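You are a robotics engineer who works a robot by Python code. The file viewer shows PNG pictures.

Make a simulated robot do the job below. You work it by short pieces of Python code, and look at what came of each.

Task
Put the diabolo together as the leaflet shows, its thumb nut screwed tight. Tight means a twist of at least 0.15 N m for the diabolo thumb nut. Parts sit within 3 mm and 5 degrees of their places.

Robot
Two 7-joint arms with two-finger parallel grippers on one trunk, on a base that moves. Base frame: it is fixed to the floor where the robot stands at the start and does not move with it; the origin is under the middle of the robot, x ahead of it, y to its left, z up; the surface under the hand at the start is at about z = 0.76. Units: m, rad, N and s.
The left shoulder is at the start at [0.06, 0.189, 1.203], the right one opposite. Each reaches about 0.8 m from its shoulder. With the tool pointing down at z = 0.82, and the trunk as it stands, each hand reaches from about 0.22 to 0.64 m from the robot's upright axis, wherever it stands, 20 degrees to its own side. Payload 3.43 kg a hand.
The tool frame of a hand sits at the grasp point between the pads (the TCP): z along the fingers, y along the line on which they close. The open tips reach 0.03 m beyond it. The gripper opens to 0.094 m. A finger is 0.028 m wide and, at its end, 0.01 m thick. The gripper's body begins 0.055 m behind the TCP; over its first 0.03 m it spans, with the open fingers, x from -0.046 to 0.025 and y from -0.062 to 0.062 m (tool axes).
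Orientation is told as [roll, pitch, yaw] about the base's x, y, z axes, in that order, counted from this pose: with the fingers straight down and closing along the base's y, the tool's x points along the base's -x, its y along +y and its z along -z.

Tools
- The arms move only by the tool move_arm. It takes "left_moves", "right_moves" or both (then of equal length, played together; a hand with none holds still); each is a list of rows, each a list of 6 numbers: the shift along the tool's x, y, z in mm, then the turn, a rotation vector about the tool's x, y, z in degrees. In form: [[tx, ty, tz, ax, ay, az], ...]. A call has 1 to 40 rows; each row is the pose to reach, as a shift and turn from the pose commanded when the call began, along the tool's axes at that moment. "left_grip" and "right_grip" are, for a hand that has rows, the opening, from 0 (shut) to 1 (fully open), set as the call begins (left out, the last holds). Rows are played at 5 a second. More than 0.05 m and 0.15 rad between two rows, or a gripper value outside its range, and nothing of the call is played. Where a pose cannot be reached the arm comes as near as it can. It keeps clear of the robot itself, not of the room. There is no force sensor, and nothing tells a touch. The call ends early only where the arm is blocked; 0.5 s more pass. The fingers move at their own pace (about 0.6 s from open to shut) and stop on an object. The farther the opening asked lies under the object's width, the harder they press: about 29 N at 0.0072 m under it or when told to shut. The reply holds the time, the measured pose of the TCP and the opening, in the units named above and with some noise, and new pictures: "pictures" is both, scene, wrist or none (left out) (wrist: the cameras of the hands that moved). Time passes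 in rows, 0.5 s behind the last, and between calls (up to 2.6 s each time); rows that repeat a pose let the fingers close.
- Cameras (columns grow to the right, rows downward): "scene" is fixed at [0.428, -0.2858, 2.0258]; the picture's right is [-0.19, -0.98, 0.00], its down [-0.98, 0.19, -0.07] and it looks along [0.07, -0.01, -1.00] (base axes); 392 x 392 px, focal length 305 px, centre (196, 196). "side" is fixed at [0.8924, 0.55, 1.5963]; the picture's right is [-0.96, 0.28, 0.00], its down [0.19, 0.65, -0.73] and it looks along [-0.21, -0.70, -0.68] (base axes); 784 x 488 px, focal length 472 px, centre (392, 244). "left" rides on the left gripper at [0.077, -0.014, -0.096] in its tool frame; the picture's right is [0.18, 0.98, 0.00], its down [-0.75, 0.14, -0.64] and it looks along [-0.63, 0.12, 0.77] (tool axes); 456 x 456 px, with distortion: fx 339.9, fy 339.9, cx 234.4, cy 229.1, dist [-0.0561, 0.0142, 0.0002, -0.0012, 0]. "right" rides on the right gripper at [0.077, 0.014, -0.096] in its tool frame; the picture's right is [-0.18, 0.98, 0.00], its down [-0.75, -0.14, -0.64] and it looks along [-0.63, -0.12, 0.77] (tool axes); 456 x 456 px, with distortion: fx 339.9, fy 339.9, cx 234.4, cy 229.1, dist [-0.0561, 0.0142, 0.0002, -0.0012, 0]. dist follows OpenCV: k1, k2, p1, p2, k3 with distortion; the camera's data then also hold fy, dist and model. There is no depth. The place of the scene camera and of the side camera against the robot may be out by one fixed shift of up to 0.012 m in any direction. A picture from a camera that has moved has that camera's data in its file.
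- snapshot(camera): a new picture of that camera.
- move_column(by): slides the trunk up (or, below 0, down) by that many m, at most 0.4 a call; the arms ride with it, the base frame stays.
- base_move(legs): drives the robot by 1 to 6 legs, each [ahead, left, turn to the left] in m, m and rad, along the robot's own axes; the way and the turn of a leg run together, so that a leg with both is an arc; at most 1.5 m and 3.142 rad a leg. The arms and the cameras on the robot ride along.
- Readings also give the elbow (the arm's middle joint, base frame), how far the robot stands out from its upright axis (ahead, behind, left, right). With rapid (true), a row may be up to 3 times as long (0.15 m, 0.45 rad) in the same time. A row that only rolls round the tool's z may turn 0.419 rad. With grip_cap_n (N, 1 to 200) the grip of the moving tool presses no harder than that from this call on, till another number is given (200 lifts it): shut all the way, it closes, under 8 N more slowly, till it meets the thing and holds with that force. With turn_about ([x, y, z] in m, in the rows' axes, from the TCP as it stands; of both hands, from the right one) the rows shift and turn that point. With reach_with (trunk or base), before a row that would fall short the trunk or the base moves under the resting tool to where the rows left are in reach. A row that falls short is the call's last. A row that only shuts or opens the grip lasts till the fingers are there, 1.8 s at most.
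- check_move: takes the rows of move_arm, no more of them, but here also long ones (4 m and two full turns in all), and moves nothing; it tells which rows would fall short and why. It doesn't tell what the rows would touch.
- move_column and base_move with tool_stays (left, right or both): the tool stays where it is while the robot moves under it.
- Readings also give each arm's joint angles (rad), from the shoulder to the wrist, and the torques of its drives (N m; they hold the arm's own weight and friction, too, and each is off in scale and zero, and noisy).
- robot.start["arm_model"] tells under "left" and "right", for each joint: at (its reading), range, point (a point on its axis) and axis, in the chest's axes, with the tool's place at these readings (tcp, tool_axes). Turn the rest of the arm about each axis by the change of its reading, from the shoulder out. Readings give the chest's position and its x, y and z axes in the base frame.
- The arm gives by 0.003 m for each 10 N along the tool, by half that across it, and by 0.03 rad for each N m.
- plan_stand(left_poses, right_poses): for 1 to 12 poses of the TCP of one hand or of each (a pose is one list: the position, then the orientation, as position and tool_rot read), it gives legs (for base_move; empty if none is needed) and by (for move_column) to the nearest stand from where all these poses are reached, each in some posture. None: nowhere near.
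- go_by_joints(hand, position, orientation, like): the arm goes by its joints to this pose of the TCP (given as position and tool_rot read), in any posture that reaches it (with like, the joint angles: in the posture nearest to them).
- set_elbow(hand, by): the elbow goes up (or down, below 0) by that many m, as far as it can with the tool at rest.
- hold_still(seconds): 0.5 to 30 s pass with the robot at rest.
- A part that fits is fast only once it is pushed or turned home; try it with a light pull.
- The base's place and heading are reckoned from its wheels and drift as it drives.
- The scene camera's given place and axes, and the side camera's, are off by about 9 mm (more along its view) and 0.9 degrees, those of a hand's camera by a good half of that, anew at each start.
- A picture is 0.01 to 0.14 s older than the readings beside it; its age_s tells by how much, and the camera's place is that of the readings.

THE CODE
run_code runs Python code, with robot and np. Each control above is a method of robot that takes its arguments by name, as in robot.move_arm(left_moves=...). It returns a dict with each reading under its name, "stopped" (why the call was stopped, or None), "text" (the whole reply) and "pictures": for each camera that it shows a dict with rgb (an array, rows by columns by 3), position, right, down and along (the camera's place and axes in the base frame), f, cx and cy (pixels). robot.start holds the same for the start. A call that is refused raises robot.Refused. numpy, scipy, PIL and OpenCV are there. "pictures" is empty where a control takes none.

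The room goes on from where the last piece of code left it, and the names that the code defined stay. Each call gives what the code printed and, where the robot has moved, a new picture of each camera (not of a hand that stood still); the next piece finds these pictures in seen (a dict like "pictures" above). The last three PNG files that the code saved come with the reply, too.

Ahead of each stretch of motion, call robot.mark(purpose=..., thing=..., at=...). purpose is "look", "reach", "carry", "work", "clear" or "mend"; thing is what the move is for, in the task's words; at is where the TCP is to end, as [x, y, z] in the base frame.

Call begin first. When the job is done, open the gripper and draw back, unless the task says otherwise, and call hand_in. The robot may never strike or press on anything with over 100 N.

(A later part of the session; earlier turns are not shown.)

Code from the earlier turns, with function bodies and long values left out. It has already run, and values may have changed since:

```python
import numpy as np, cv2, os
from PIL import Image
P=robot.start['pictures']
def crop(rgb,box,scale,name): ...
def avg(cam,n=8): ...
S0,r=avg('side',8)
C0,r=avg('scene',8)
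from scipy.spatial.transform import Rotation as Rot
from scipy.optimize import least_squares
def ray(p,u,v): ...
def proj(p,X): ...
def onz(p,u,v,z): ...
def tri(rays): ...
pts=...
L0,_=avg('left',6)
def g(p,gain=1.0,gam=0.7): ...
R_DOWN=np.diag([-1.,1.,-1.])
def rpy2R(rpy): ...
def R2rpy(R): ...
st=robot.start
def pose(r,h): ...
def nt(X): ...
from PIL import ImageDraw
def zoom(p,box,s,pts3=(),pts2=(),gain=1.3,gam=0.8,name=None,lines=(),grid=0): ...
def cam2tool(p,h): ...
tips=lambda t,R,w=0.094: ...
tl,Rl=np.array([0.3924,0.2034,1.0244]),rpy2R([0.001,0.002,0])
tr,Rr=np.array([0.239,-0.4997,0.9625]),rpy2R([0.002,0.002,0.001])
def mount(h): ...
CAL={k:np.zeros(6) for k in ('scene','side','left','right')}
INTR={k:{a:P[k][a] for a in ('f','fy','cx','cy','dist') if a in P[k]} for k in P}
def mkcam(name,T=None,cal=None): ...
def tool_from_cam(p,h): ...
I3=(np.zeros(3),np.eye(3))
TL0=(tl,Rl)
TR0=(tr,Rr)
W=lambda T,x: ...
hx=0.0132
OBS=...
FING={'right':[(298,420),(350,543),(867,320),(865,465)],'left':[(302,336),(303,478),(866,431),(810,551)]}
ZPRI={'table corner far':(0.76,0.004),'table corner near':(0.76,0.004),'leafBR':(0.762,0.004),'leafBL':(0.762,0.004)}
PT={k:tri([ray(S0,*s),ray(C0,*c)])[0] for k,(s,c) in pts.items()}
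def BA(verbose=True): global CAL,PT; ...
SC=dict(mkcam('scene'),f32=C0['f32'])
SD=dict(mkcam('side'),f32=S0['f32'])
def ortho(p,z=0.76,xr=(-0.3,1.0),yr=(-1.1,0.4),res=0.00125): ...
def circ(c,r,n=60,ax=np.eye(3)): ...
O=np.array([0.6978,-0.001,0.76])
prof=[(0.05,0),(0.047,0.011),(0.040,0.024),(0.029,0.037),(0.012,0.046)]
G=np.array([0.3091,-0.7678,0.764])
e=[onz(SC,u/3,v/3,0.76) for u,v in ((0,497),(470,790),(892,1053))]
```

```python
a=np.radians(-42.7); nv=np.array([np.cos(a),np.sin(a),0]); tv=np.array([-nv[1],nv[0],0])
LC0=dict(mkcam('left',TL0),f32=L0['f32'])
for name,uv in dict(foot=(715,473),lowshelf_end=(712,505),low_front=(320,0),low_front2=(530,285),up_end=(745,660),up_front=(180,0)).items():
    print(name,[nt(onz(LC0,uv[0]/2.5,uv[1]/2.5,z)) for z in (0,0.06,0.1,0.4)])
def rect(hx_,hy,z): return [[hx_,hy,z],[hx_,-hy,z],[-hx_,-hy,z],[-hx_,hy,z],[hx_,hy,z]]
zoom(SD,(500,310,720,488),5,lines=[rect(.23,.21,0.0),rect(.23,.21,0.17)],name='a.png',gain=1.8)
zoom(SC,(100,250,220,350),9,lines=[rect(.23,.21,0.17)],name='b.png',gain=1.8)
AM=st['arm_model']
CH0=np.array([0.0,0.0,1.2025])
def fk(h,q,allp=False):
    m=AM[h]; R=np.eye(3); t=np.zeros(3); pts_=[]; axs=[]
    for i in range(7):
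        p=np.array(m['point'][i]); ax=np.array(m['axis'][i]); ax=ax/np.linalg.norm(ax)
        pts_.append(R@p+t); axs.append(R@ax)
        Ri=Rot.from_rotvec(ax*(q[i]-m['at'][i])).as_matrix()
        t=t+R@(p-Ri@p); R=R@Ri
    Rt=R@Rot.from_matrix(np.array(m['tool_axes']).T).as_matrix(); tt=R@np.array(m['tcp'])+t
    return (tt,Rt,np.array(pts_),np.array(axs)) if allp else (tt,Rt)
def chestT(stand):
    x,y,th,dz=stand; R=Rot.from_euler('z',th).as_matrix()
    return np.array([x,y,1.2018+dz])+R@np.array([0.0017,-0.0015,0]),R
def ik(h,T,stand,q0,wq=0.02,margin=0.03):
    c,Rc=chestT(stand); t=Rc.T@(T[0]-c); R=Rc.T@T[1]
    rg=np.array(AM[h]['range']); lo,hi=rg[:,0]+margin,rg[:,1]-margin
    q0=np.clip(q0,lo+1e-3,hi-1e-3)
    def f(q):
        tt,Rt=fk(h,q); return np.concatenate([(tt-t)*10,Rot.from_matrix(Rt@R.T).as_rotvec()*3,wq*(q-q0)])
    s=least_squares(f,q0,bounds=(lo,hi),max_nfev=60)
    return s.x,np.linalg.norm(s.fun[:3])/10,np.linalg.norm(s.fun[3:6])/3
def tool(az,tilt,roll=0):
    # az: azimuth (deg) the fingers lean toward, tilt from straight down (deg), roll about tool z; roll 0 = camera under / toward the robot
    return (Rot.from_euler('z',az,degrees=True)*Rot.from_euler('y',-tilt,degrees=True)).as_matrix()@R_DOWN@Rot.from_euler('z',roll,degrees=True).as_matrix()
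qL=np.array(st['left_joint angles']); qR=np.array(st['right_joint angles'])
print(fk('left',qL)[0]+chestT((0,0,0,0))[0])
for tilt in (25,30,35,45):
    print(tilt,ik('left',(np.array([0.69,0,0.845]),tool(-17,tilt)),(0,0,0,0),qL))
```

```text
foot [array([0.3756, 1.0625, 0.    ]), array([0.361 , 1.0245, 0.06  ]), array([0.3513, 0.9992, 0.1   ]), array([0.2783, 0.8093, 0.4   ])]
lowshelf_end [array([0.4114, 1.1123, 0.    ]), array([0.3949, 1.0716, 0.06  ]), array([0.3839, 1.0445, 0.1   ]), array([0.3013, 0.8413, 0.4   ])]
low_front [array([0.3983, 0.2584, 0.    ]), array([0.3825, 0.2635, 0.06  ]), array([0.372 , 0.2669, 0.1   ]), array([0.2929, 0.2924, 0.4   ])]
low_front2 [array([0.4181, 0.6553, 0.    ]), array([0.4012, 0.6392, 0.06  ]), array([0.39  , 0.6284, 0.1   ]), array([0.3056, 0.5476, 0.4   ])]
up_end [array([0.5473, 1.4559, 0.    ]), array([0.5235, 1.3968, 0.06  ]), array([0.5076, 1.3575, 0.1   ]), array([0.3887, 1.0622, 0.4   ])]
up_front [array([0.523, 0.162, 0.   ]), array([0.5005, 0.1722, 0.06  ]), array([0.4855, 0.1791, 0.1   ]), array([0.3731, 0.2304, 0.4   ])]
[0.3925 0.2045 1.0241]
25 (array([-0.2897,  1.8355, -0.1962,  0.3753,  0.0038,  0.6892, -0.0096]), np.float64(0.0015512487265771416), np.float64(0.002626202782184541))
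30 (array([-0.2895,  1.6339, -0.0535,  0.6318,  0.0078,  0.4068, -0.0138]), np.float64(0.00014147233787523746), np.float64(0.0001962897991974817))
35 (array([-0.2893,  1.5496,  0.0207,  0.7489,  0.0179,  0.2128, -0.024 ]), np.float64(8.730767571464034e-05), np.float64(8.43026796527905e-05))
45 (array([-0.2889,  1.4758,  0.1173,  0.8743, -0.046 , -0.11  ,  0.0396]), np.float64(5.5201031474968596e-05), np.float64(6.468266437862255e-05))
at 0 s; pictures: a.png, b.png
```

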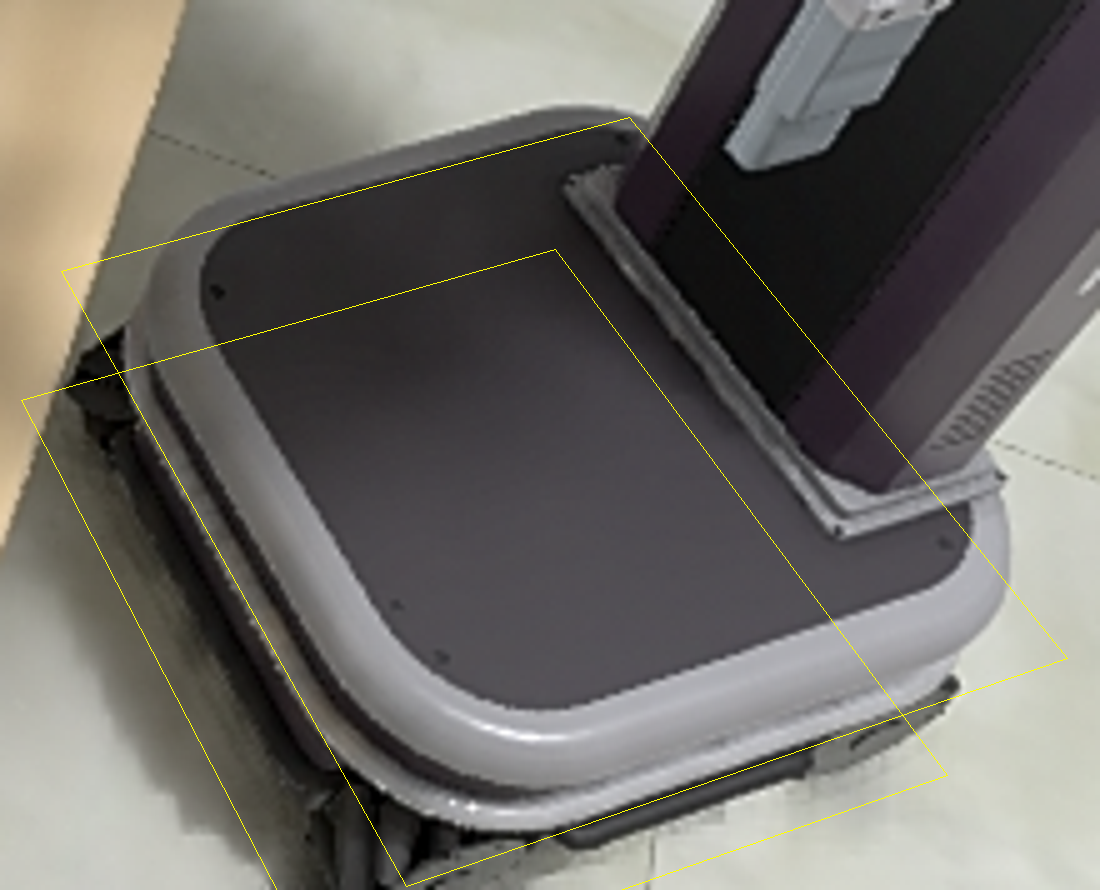

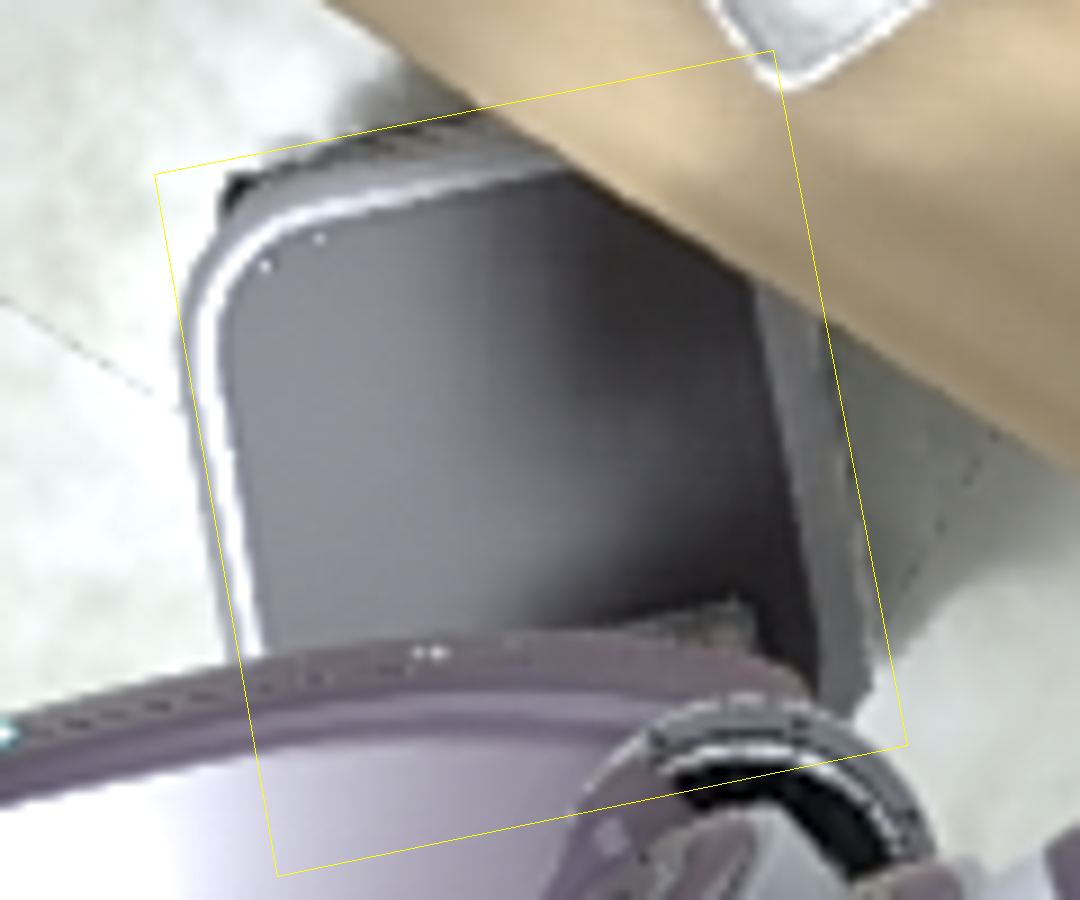

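```python
STAND=(-0.02,-0.115,0,0)
WP=np.array([0.485,-0.06,0.76])
def chk(n,h,p,R,q0):
    q,e,er=ik(h,(np.array(p),R),STAND,q0); print(n,np.round(q,2),round(e,4),round(er,3)); return q
for n,p in dict(hub=(0.195,-0.756,0.797),green=(0.309,-0.768,0.805),washer=(0.359,-0.663,0.794),nut=(0.447,-0.648,0.80),work_low=WP+[0,0,0.08],work_hi=WP+[0,0,0.2]).items():
    chk(n,'right',p,tool(0,0),qR)
chk('axle pick','left',(0.688,0,0.848),tool(-7,45),qL)
chk('axle put','left',WP+[-0.01,0,0.088],tool(-20,45),qL)
chk('hold','left',WP+[-0.024,0.017,0.035],tool(-35,75),qL)
for az in (70,80,90):
  for x in (0.36,0.42):
    H_=np.array([x,-0.13,1.0]); d=np.array([np.cos(np.radians(az)),np.sin(np.radians(az)),0])
    print(az,x)
    chk(' R','right',H_-d*0.043,tool(az,90,90),np.array([0.2,0.5,0.5,1.8,1.4,-1.5,0]))
    chk(' R','right',H_-d*0.043,tool(az,90,90),np.array([0.2,0.5,0.5,1.8,-1.4,-1.5,0]))
    chk(' L','left',H_+d*0.016+[0,0,0.05],tool(az-180,75,-90),np.array([0.2,0.5,0.5,1.8,1.4,-1.5,0]))
    chk(' L','left',H_+d*0.016+[0,0,0.05],tool(az-180,75,-90),np.array([0.2,0.5,0.5,1.8,-1.4,-1.5,0]))
print(robot.plan_stand(right_poses=[[0.309,-0.768,0.805,0,0,0],[0.447,-0.648,0.80,0,0,0],[0.485,-0.06,0.86,0,0,0],[0.195,-0.756,0.797,0,0,0]])['text'])
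```

```text
hub [ 1.24  1.27  0.27  1.07 -0.    0.53 -1.24] 0.0 0.0
green [ 1.05  1.53  0.06  0.75 -0.    0.8  -1.05] 0.0001 0.0
washer [ 0.84  1.29  0.26  1.05 -0.    0.54 -0.84] 0.0 0.0
nut [ 0.7   1.52  0.07  0.76  0.    0.79 -0.7 ] 0.0001 0.0
work_low [-0.5   1.25  0.21  1.02  0.    0.67  0.5 ] 0.0 0.0
work_hi [-0.5   0.94  0.22  1.17  0.    0.81  0.5 ] 0.0 0.0
axle pick [-0.11  1.44  0.14  0.92 -0.06 -0.14  0.05] 0.0 0.0
axle put [-0.27  0.88  0.72  1.56 -0.07 -0.8  -0.  ] 0.0 0.0
hold [-0.01  1.39  0.71  1.24 -0.58 -1.47 -0.11] 0.0 0.0
70 0.36
 R [ 0.25  0.95  0.57  1.93 -1.47 -1.6   1.27] 0.0 0.0
 R [ 0.25  0.96  0.56  1.93 -1.47 -1.6   1.27] 0.0 0.0
 L [ 2.22  1.27  1.63  1.73  1.54 -0.44  2.97] 0.2415 0.574
 L [-0.01  0.81  0.31  1.69 -1.98 -1.43  1.88] 0.0 0.0
70 0.42
 R [ 0.2   0.99  0.47  1.78 -1.42 -1.59  1.47] 0.0 0.0
 R [ 0.2   0.99  0.47  1.79 -1.42 -1.59  1.47] 0.0 0.0
 L [ 0.09  0.93  0.57  0.66  2.83 -1.98  1.95] 0.2801 1.345
 L [-0.    0.96  0.23  1.44 -2.   -1.5   2.05] 0.0 0.0
80 0.36
 R [ 0.25  0.98  0.49  1.83 -1.64 -1.56  1.41] 0.0 0.0
 R [ 0.25  0.98  0.49  1.83 -1.64 -1.56  1.41] 0.0 0.0
 L [-0.13  0.81 -0.21  2.33  1.49  0.93 -1.36] 0.0238 0.393
 L [ 0.02  0.75  0.35  1.83 -1.82 -1.36  1.79] 0.0 0.0
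80 0.42
 R [ 0.2   1.04  0.4   1.66 -1.6  -1.57  1.61] 0.0 0.0
 R [ 0.2   1.04  0.4   1.66 -1.6  -1.57  1.61] 0.0 0.0
 L [-0.14  0.88 -0.21  2.14  1.47  0.93 -1.23] 0.0324 0.406
 L [ 0.02  0.87  0.27  1.6  -1.85 -1.4   1.97] 0.0 0.0
90 0.36
 R [ 2.22  1.24  1.63  1.63  2.46 -0.28  2.23] 0.2107 0.473
 R [ 0.23  1.02  0.43  1.71 -1.8  -1.57  1.56] 0.0 0.0
 L [ 0.03  0.73  0.33  2.   -1.63 -1.31  1.66] 0.0001 0.0
 L [ 0.03  0.7   0.38  1.96 -1.63 -1.31  1.67] 0.0 0.0
90 0.42
 R [ 2.22  1.44  1.63  1.54  2.41 -0.15  2.3 ] 0.2427 0.551
 R [ 0.19  1.11  0.33  1.52 -1.76 -1.61  1.75] 0.0 0.0
 L [-0.15  0.12  1.15  1.36  1.57  0.93 -1.04] 0.0371 0.338
 L [ 0.03  0.79  0.32  1.75 -1.67 -1.33  1.86] 0.0 0.0
legs: [[-0.075, -0.15, 0.0], [0.0, 0.0, 0.524]]
by: -0.1
at 0 s; pictures: scene, side
```

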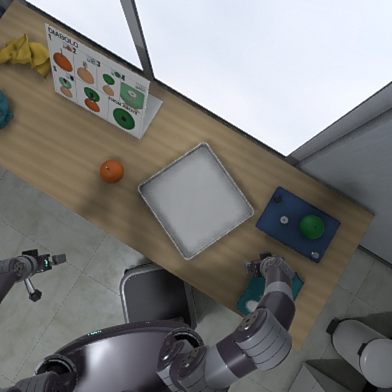

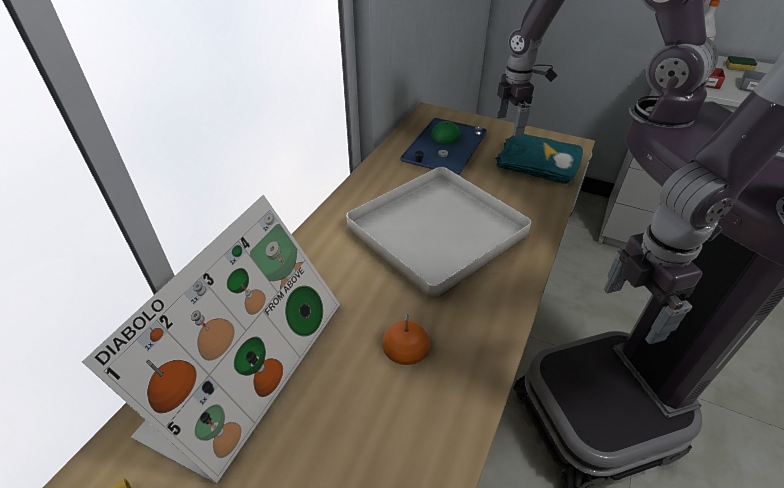

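```python
LOG=[]
def est(r,h):
    out=[pose(r,h)]
    c=np.array(r['chest position']); Rc=Rot.from_matrix(np.array(r['chest axes']).T).as_matrix()
    t,R=fk(h,np.array(r[h+'_joint angles'])); out.append((c+Rc@t,Rc@R))
    if h in r['pictures']: out.append(tool_from_cam(r['pictures'][h],h))
    return out
def report(r,hands=('left','right')):
    print('t',r.get('time'),'stopped',r['stopped'],'base',r['robot x, y, heading'],'chest',r['chest position'])
    for h in hands:
        for n,(t,R) in zip(('read','fk','cam'),est(r,h)):
            if h in CMD: print(' ',h,n,'d mm',np.round((t-CMD[h][0])*1000,1),'d deg',np.round(np.degrees(Rot.from_matrix(R@CMD[h][1].T).as_rotvec()),2))
            else: print(' ',h,n,t,R2rpy(R))
        print(' ',h,'w',r[h+'_gripper_width'],'q',r[h+'_joint angles'],'tau',r[h+'_joint torques'])
CMD={}
robot.mark(purpose='reach',thing='orange cup with the axle',at=[0.688,0.0,0.848])
r=robot.base_move(legs=[[-0.02,-0.115,0.0]]); LOG.append(r)
print(r['text']); report(r)
```

```text
time: 1.7
left_position: [0.3726, 0.0845, 1.0243]
left_tool_rot: [0.003, 0.002, 0.0]
left_gripper_width: 0.094
left_joint angles: [0.047, 0.312, 0.38, 1.969, -0.003, 0.48, -0.044]
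left_joint torques: [0.57, -7.55, -5.85, -2.94, -0.23, 0.04, -0.01]
left_elbow: [0.215, 0.0814, 1.454]
right_position: [0.2192, -0.6187, 0.9611]
right_tool_rot: [0.004, 0.002, 0.003]
right_gripper_width: 0.0941
right_joint angles: [1.049, 0.473, 0.497, 1.782, -0.002, 0.391, -1.049]
right_joint torques: [0.15, -11.86, -6.91, -2.74, -0.15, 0.21, -0.01]
right_elbow: [0.1496, -0.4995, 1.4047]
trunk travel left (down, up): [-0.775, 0.215]
robot x, y, heading: [-0.0229, -0.1171, -0.002]
stands out: [0.439, 0.241, 0.264, 0.563]
chest position: [-0.0193, -0.1203, 1.2029]
chest axes: [[1.0, 0.0008, -0.0009], [-0.0008, 1.0, 0.0025], [0.0009, -0.0025, 1.0]]
t 1.7 stopped None base [-0.0229, -0.1171, -0.002] chest [-0.0193, -0.1203, 1.2029]
  left read [0.3726 0.0845 1.0243] [0.003 0.002 0.   ]
  left fk [0.3715 0.0861 1.0261] [ 0.0029 -0.0006  0.0013]
  left w 0.094 q [0.047, 0.312, 0.38, 1.969, -0.003, 0.48, -0.044] tau [0.57, -7.55, -5.85, -2.94, -0.23, 0.04, -0.01]
  right read [ 0.2192 -0.6187  0.9611] [0.004 0.002 0.003]
  right fk [ 0.2178 -0.6173  0.963 ] [0.0026 0.0013 0.0028]
  right w 0.0941 q [1.049, 0.473, 0.497, 1.782, -0.002, 0.391, -1.049] tau [0.15, -11.86, -6.91, -2.74, -0.15, 0.21, -0.01]
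at 2 s; pictures: scene, right, left, side
```

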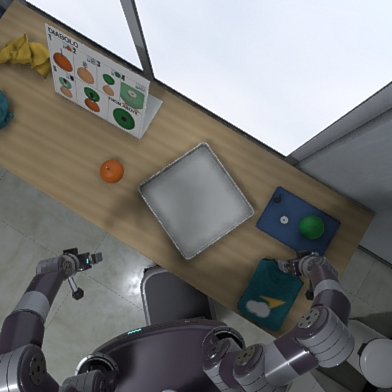

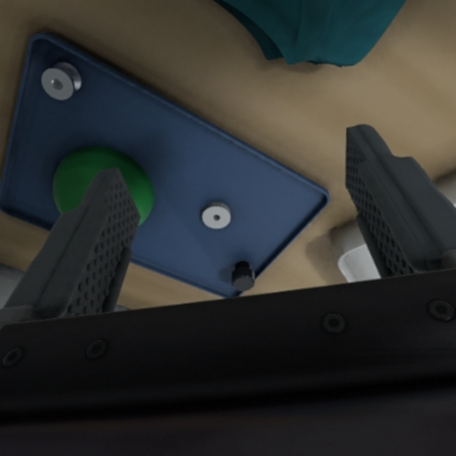

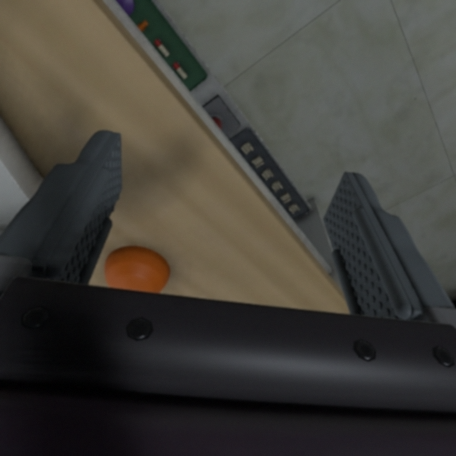

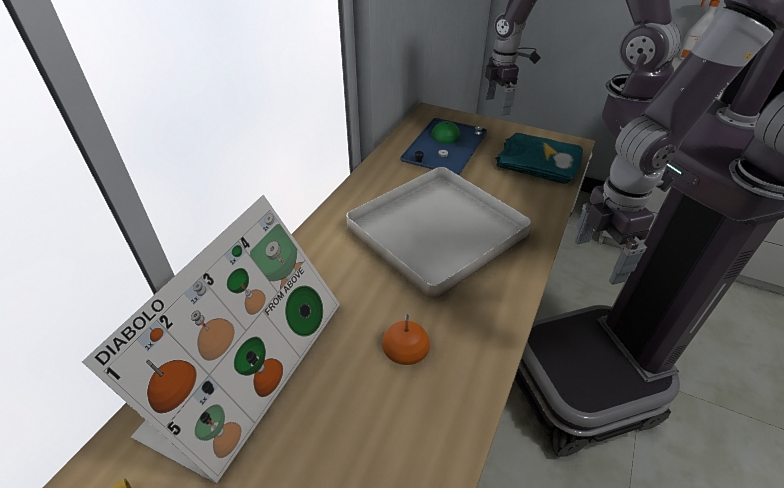

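```python
L1,_=avg('left',6); R1,_=avg('right',6); S1,_=avg('side',4); C1,_=avg('scene',4)
for h,p in (('left',L1),('right',R1)):
    t,R=tool_from_cam(p,h); print(h,t,R2rpy(R), tool_from_cam(seen[h],h)[0])
zoom(R1,(20,20,120,120),10,name='a.png',gain=1.6)
zoom(R1,(190,170,350,310),7,name='b.png',gain=1.8)
zoom(L1,(90,230,190,300),10,name='c.png',gain=1.6)
```

```text
left [0.3724 0.0832 1.0257] [0.0037 0.0011 0.0011] [0.3724 0.0832 1.0257]
right [ 0.2212 -0.6183  0.9618] [0.0048 0.002  0.0015] [ 0.2212 -0.6183  0.9618]
at 2 s; pictures: a.png, b.png, c.png
```

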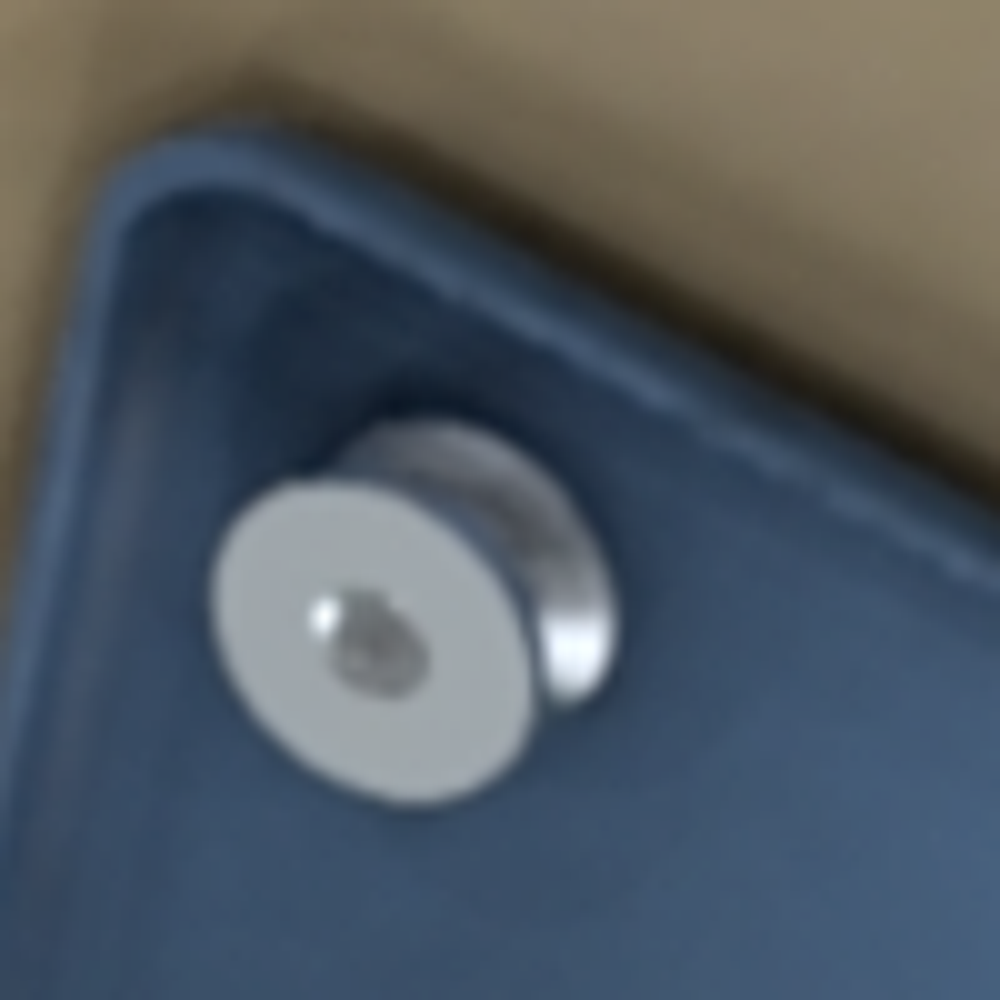

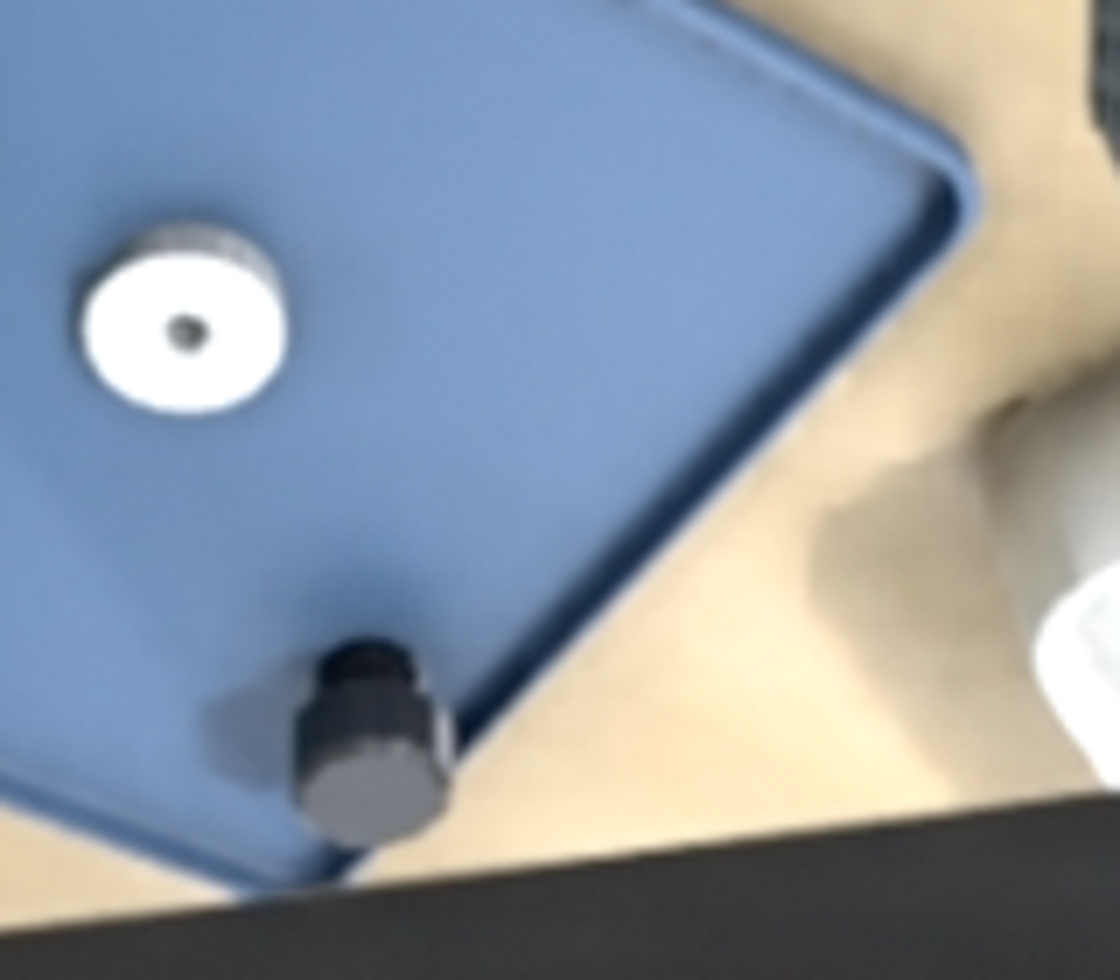

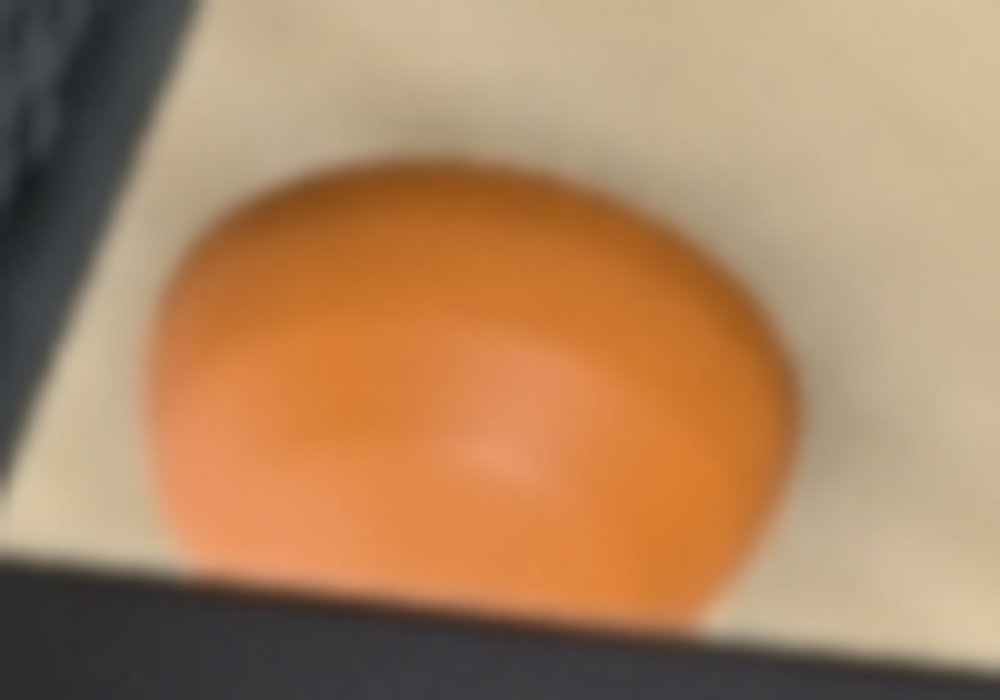

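```python
from scipy.interpolate import BSpline
from scipy.spatial.transform import Slerp
def meanT(Ts): return np.mean([t for t,R in Ts],0),Rot.from_matrix(np.array([R for t,R in Ts])).mean().as_matrix()
TL1=meanT(est(r,'left')+[tool_from_cam(L1,'left')]); TR1=meanT(est(r,'right')+[tool_from_cam(R1,'right')])
CMD={'left':TL1,'right':TR1}
Q={'left':np.array(r['left_joint angles']),'right':np.array(r['right_joint angles'])}
STAND=(-0.021,-0.1185,0.0,0.0)
def dense(T0,wps,blend=0.04,N=400):
    """poly-line through poses with rounded corners, densely sampled"""
    Ts=[T0]+list(wps)
    seg=[max(np.linalg.norm(b[0]-a[0]),0.12*np.linalg.norm(Rot.from_matrix(b[1]@a[1].T).as_rotvec()),1e-6) for a,b in zip(Ts,Ts[1:])]
    s=np.concatenate([[0],np.cumsum(seg)]); u=np.linspace(0,s[-1],N)
    def ramp(u,k):
        # progress (0..1) of segment k, with parabolic blends at inner corners
        def soft(x,b): return np.maximum(x,0) if b<=0 else np.where(x<-b,0,np.where(x>b,x,(x+b)**2/(4*b)))
        bl=lambda j:0 if j==0 or j==len(seg) else min(blend,seg[j-1]*.5,seg[j]*.5)
        return (soft(u-s[k],bl(k))-soft(u-s[k+1],bl(k+1)))/seg[k]
    pos=np.tile(T0[0],(N,1)).astype(float); rot=Rot.from_matrix(np.tile(T0[1],(N,1,1)))
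    for k in range(len(seg)):
        a=ramp(u,k)[:,None]
        pos+=a*(Ts[k+1][0]-Ts[k][0]); rot=Rot.from_rotvec(a*Rot.from_matrix(Ts[k+1][1]@Ts[k][1].T).as_rotvec())*rot
    return list(zip(pos,rot.as_matrix()))
def timed(D,v=0.2,w=0.62,n=None,ease=2.5):
    p=np.array([t for t,R in D]); rot=Rot.from_matrix(np.array([R for t,R in D]))
    dt=np.maximum(np.linalg.norm(np.diff(p,axis=0),axis=1)/v,(rot[1:]*rot[:-1].inv()).magnitude()/w)+1e-9
    s=np.concatenate([[0],np.cumsum(dt)])
    if n is None: n=max(2,int(np.ceil(s[-1]/0.2+ease)))
    e=min(ease,n/2); tt=np.linspace(0,n,n*20+1)
    vel=np.minimum(1,np.minimum(tt,n-tt)/e); c=np.concatenate([[0],np.cumsum((vel[1:]+vel[:-1])/2)]); c=c/c[-1]*s[-1]
    ss=np.clip(c[20::20],0,s[-1]); rr=Slerp(s,rot)(ss).as_matrix()
    return [(np.array([np.interp(x,s,p[:,i]) for i in range(3)]),R) for x,R in zip(ss,rr)]
def path(h,wps,blend=0.04,**k): return timed(dense(CMD[h],wps,blend),**k)
def rows(h,poses):
    t0,R0=CMD[h]
    return [[round(float(x),3) for x in np.concatenate([R0.T@(t-t0)*1000,np.degrees(Rot.from_matrix(R0.T@R).as_rotvec())])] for t,R in poses]
def check(**hp):
    r=robot.check_move(**{h+'_moves':rows(h,p) for h,p in hp.items()}); print(r['text']); return r
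def go(left=None,right=None,pictures='wrist',quiet=False,**k):
    global LAST
    hp={h:p for h,p in (('left',left),('right',right)) if p is not None}
    n=max(len(p) for p in hp.values()); hp={h:list(p)+[p[-1]]*(n-len(p)) for h,p in hp.items()}
    r=robot.move_arm(**{h+'_moves':rows(h,p) for h,p in hp.items()},pictures=pictures,**k)
    for h,p in hp.items(): CMD[h]=p[-1]
    for h in Q: Q[h]=np.array(r[h+'_joint angles'])
    r['cmd']=dict(CMD); LOG.append(r); LAST=r
    extra=[k_ for k_ in r if k_ not in LOG[0] and k_!='cmd']
    if extra: print({k_:r[k_] for k_ in extra})
    if not quiet: print(n,'rows'); report(r,tuple(hp))
    return r
def grip(w): return float(np.clip(w/0.094,0,1))
AX0=np.array([0.6978,-0.001,0.835])
Rg=tool(-6,45)
pre=(AX0-Rg[:,2]*0.066,Rg)
pl=path('left',[pre])
check(left=pl)
robot.mark(purpose='reach',thing='orange cup with the axle',at=list(AX0-Rg[:,2]*0.016))
r=go(left=pl,left_grip=grip(0.04))
```

```text
every row is in reach
{"left joints allow a turn about the tool's z of": [5.76, -5.76]}
11 rows
t 5.2 stopped None base [-0.0229, -0.1169, 0.0] chest [-0.0169, -0.1186, 1.2027]
  left read d mm [ 0.7  2.2 -0.1] d deg [-0.23  0.1   0.2 ]
  left fk d mm [0.3 3.5 1.8] d deg [-0.27  0.06  0.19]
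  left cam d mm [-0.3  1.1  0.3] d deg [-0.23  0.13  0.16]
  left w 0.0401 q [-0.105, 1.072, 0.52, 0.998, -0.007, -0.234, 0.012] tau [0.94, -12.25, -7.98, -3.73, -0.22, -0.5, -0.04]
at 5 s; pictures: scene, left, side
```

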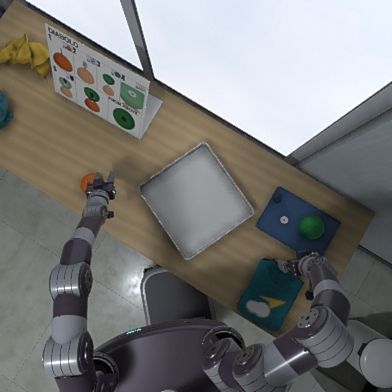

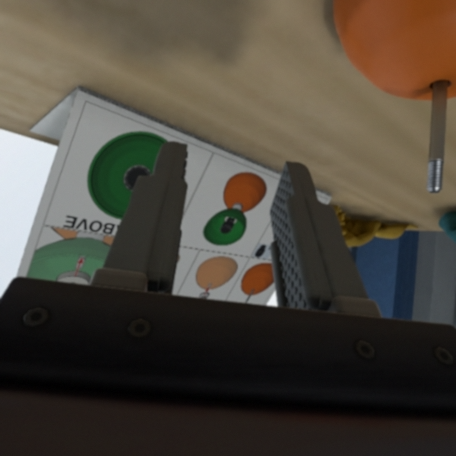

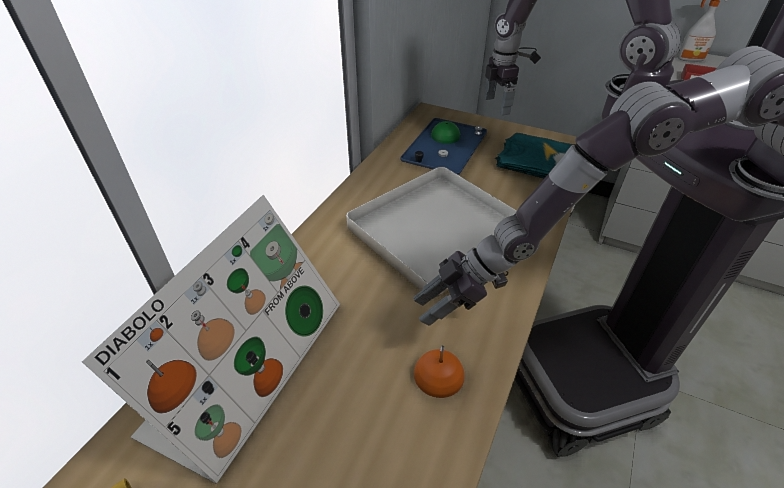

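```python
def look(h,n=6,T=None):
    p,_=avg(h,n)
    if h in('scene','side'): return dict(mkcam(h),f32=p['f32'],name=h,T=None)
    if T is None:
        T=meanT(est(LAST,h)[:2]+[tool_from_cam(p,h)])
    return dict(mkcam(h,T),f32=p['f32'],name=h,T=T)
def recal(p): return dict(p,**mkcam(p['name'],p['T']))
L2=look('left'); S2=look('side',4); C2=look('scene',4)
zoom(L2,(320,0,456,210),6,name='a.png',gain=1.8)
zoom(S2,(400,260,500,410),8,name='b.png',pts3=tips(*L2['T'],w=0.04))
d=np.abs(S2['f32']-S1['f32']).sum(2); d2=np.abs(C2['f32']-C1['f32']).sum(2)
im=np.zeros((488,784+392)); im[:,:784]=d; im[:392,784:]=d2
Image.fromarray(np.clip(im*2,0,255).astype(np.uint8)).save('c.png')
```

```text
at 5 s; pictures: a.png, b.png, c.png
```

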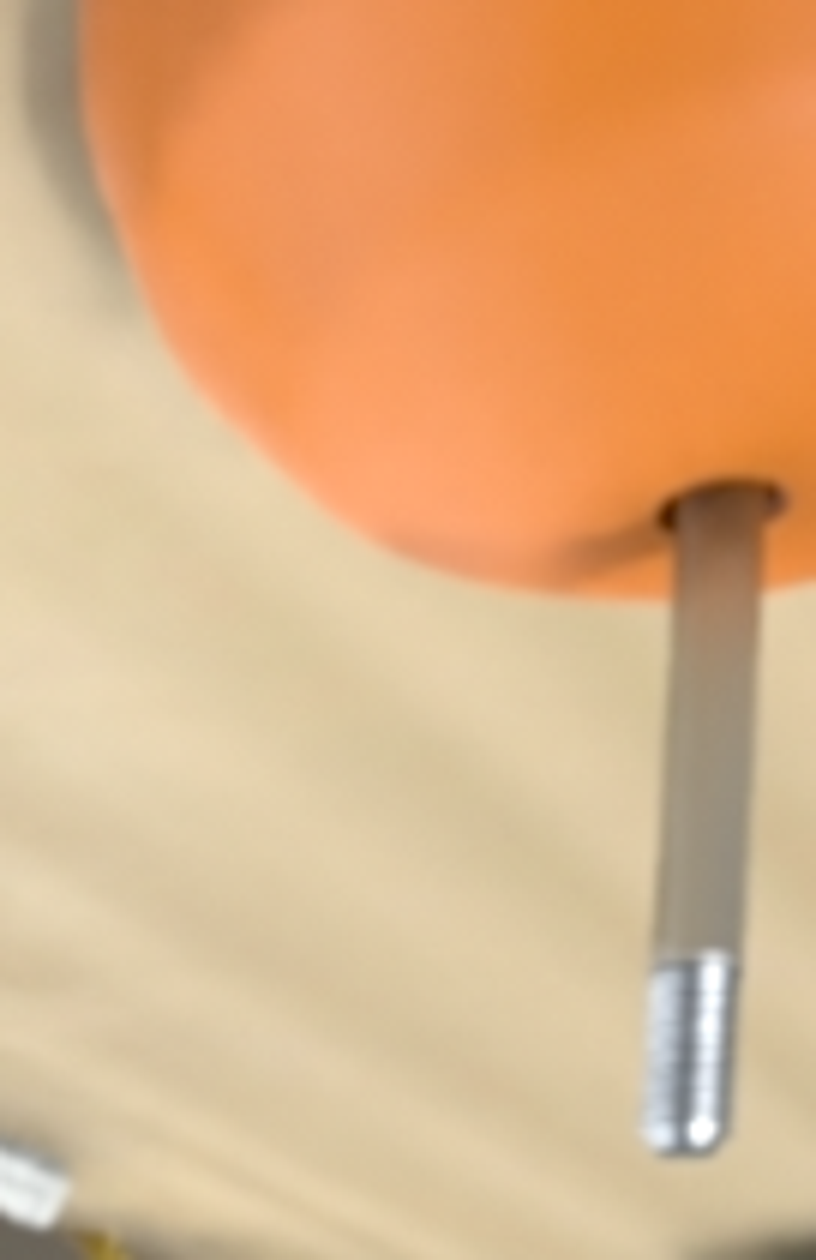

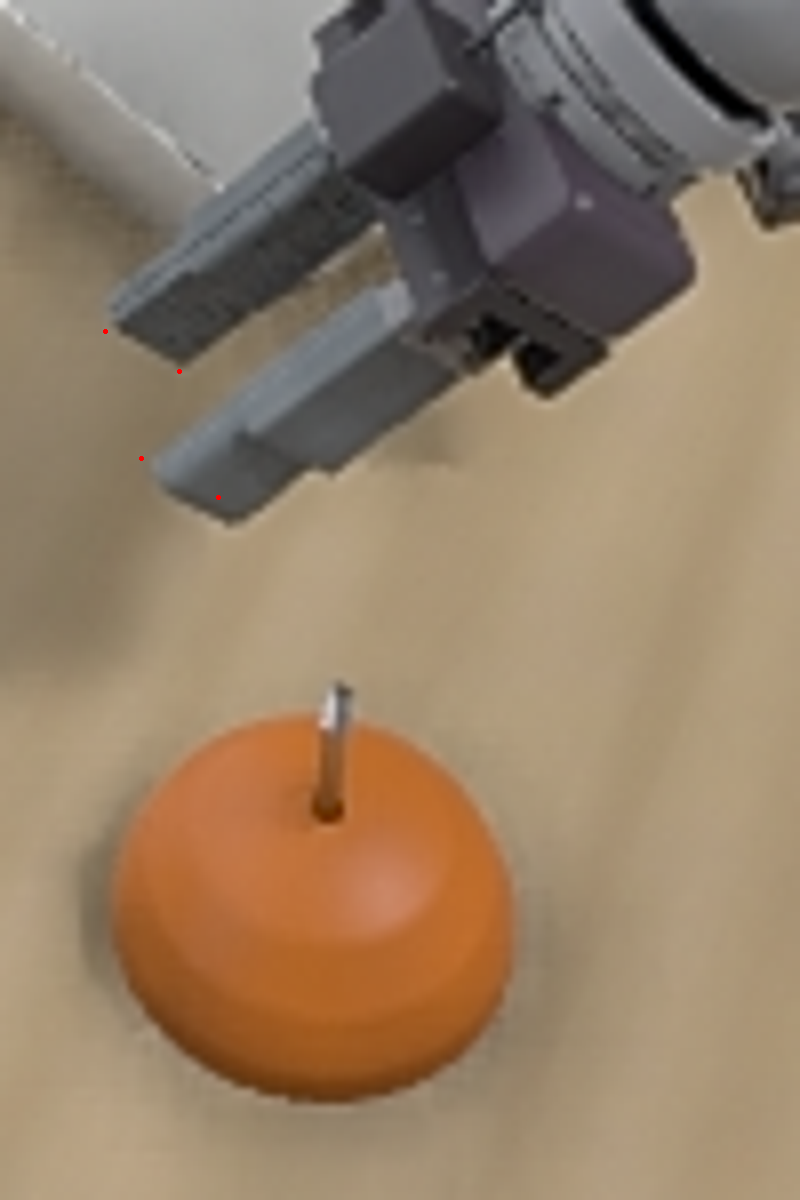

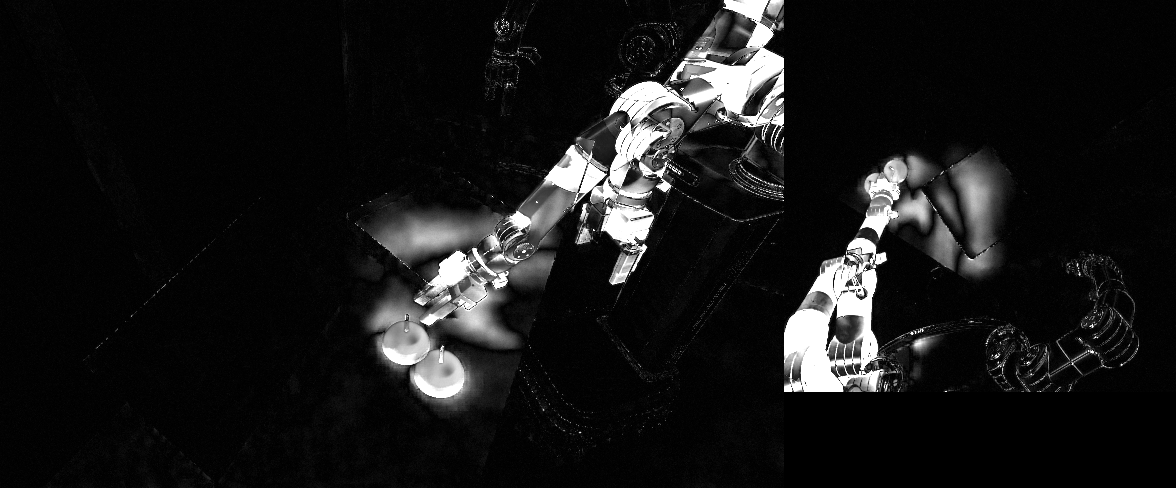

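```python
def add(p,name,uv,sg=0.7): OBS.append((p['name'],p['T'],name,np.array(uv,float),sg))
R1=dict(R1,name='right',T=TR1); L1=dict(L1,name='left',T=TL1)
add(R1,'hub',(20+368/10,20+642/10),1.2); add(R1,'washer',(190+187/7,170+332/7),1.2); add(R1,'nut',(190+373/7,170+797/7),1.2)
add(L2,'ax2top',(320+686/6,1148/6),1.5); add(L2,'ax2base',(320+722/6,508/6),1.5); add(L2,'ax2thr',(320+697/6,958/6),1.5)
add(S2,'ax2top',(400+341/8,260+692/8),0.4); add(S2,'ax2base',(400+328/8,260+808/8),0.4); add(S2,'ax2thr',(400+337/8,260+726/8),0.6)
add(S2,W(L2['T'],[-hx,-.02,.03]),(400+110/8,260+318/8),0.7); add(S2,W(L2['T'],[hx,-.02,.03]),(400+182/8,260+366/8),0.7)
s=BA()
for n in ('ax2top','ax2thr','ax2base','hub','washer','nut','green hole'): print(n,PT[n])
L2=recal(L2); S2=recal(S2)
print(tri([ray(L2,320+686/6,1148/6),ray(S2,400+341/8,260+692/8)]))
d=(PT['ax2base']-L2['position'])@L2['along']
print('axle dia',np.linalg.norm(onz(L2,320+676/6,540/6,0.809)-onz(L2,320+763/6,532/6,0.809)), 87/6*d/340, 'hole',130/6*d/340)
zoom(L2,(80,120,380,330),4,name='a.png',gain=2.2,pts3=tips(*L2['T'],w=0.04))
```

```text
scene [  1.304  -11.8026   4.648 ] [0.532  0.3623 0.337 ]
side [  3.1318   0.6327 -11.1403] [0.1865 0.2078 0.1895]
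left [ 0.7027  0.4287 -0.7726] [0.0771 0.1591 0.0691]
right [-2.5277  0.0797  0.7563] [-0.0062 -0.0448 -0.0014]
  res side [0.4055 0.2504 0.9944] [-0.1496 -1.1676]
  res left [0.0132 0.047  0.03  ] [-2.4833  0.7124]
  res side [ 0.68   -0.0169  0.8705] [0.6048 1.9592]
ax2top [0.6602 0.088  0.8559]
ax2thr [0.6602 0.0878 0.8423]
ax2base [0.66   0.088  0.8086]
hub [ 0.1976 -0.7546  0.785 ]
washer [ 0.3608 -0.6629  0.7705]
nut [ 0.448  -0.6491  0.7906]
green hole [ 0.3104 -0.7676  0.8115]
(array([0.6601, 0.0881, 0.8559]), [np.float64(0.0003202866560301373), np.float64(0.0003202866560301115)])
axle dia 0.005645788922500145 0.006060051795596418 hole 0.009055249809511891
at 5 s; pictures: a.png
```

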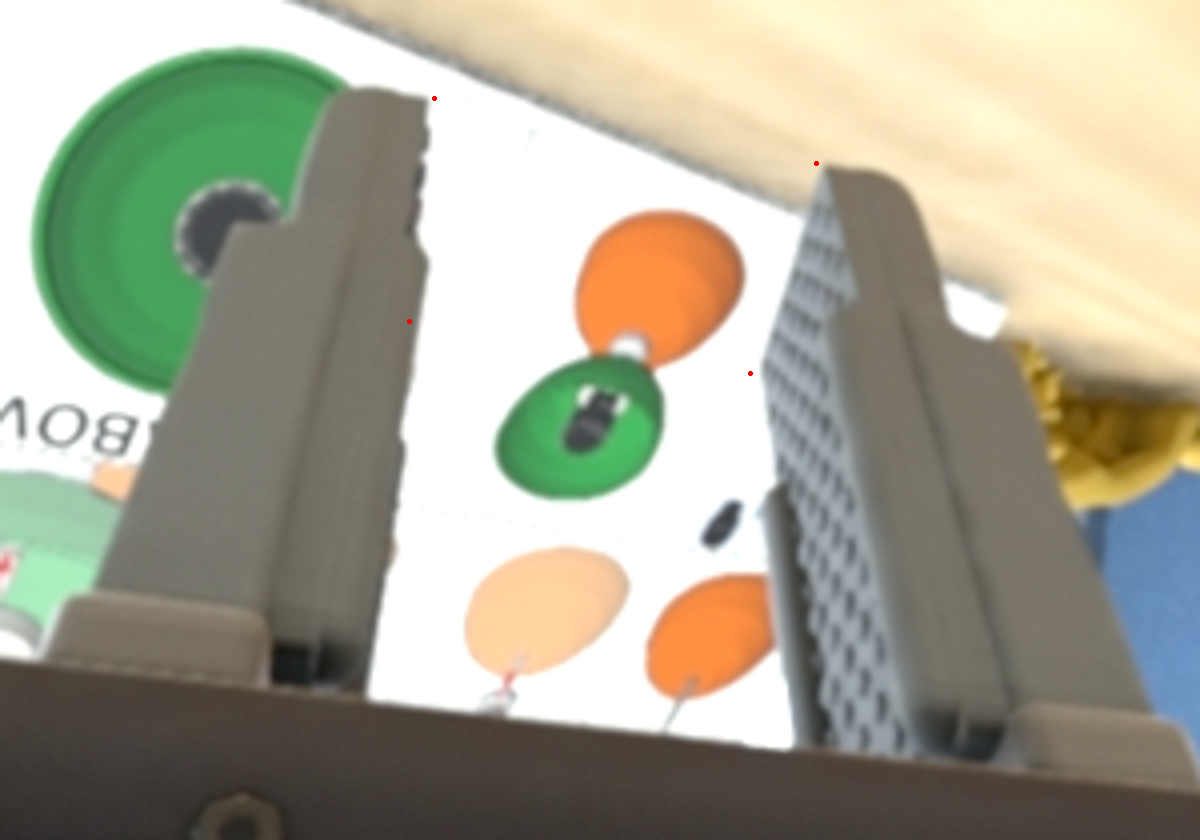

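```python
AX=np.array([0.660,0.088,0.838])
Rg=tool(1.5,45)
off=np.array([0,-0.002,0])
Tg=(AX-Rg[:,2]*0.016+off,Rg)
pl=path('left',[(AX-Rg[:,2]*0.07+off+[0,0,0.003],Rg),Tg],blend=0.015,v=0.13)
robot.mark(purpose='reach',thing='orange cup with the axle',at=list(Tg[0]))
r=go(left=pl)
L3=look('left')
zoom(L3,(80,0,380,330),3.5,name='a.png',gain=1.8,pts3=tips(*L3['T'],w=0.04)+[PT['ax2top'],PT['ax2base']])
```

```text
{"left joints allow a turn about the tool's z of": [2.967, -2.967]}
8 rows
t 7.3 stopped None base [-0.0229, -0.1169, 0.0] chest [-0.017, -0.1182, 1.2027]
  left read d mm [-0.7  2.7  0.3] d deg [-0.2   0.02  0.07]
  left fk d mm [-0.3  3.7  2.5] d deg [-0.27 -0.2   0.08]
  left cam d mm [-2.7  1.6 -0.1] d deg [-0.23  0.1   0.02]
  left w 0.0401 q [0.03, 1.154, 0.527, 0.949, -0.021, -0.278, 0.021] tau [0.11, -11.81, -7.76, -3.78, -0.03, -0.64, -0.08]
at 7 s; pictures: scene, left, side, a.png
```

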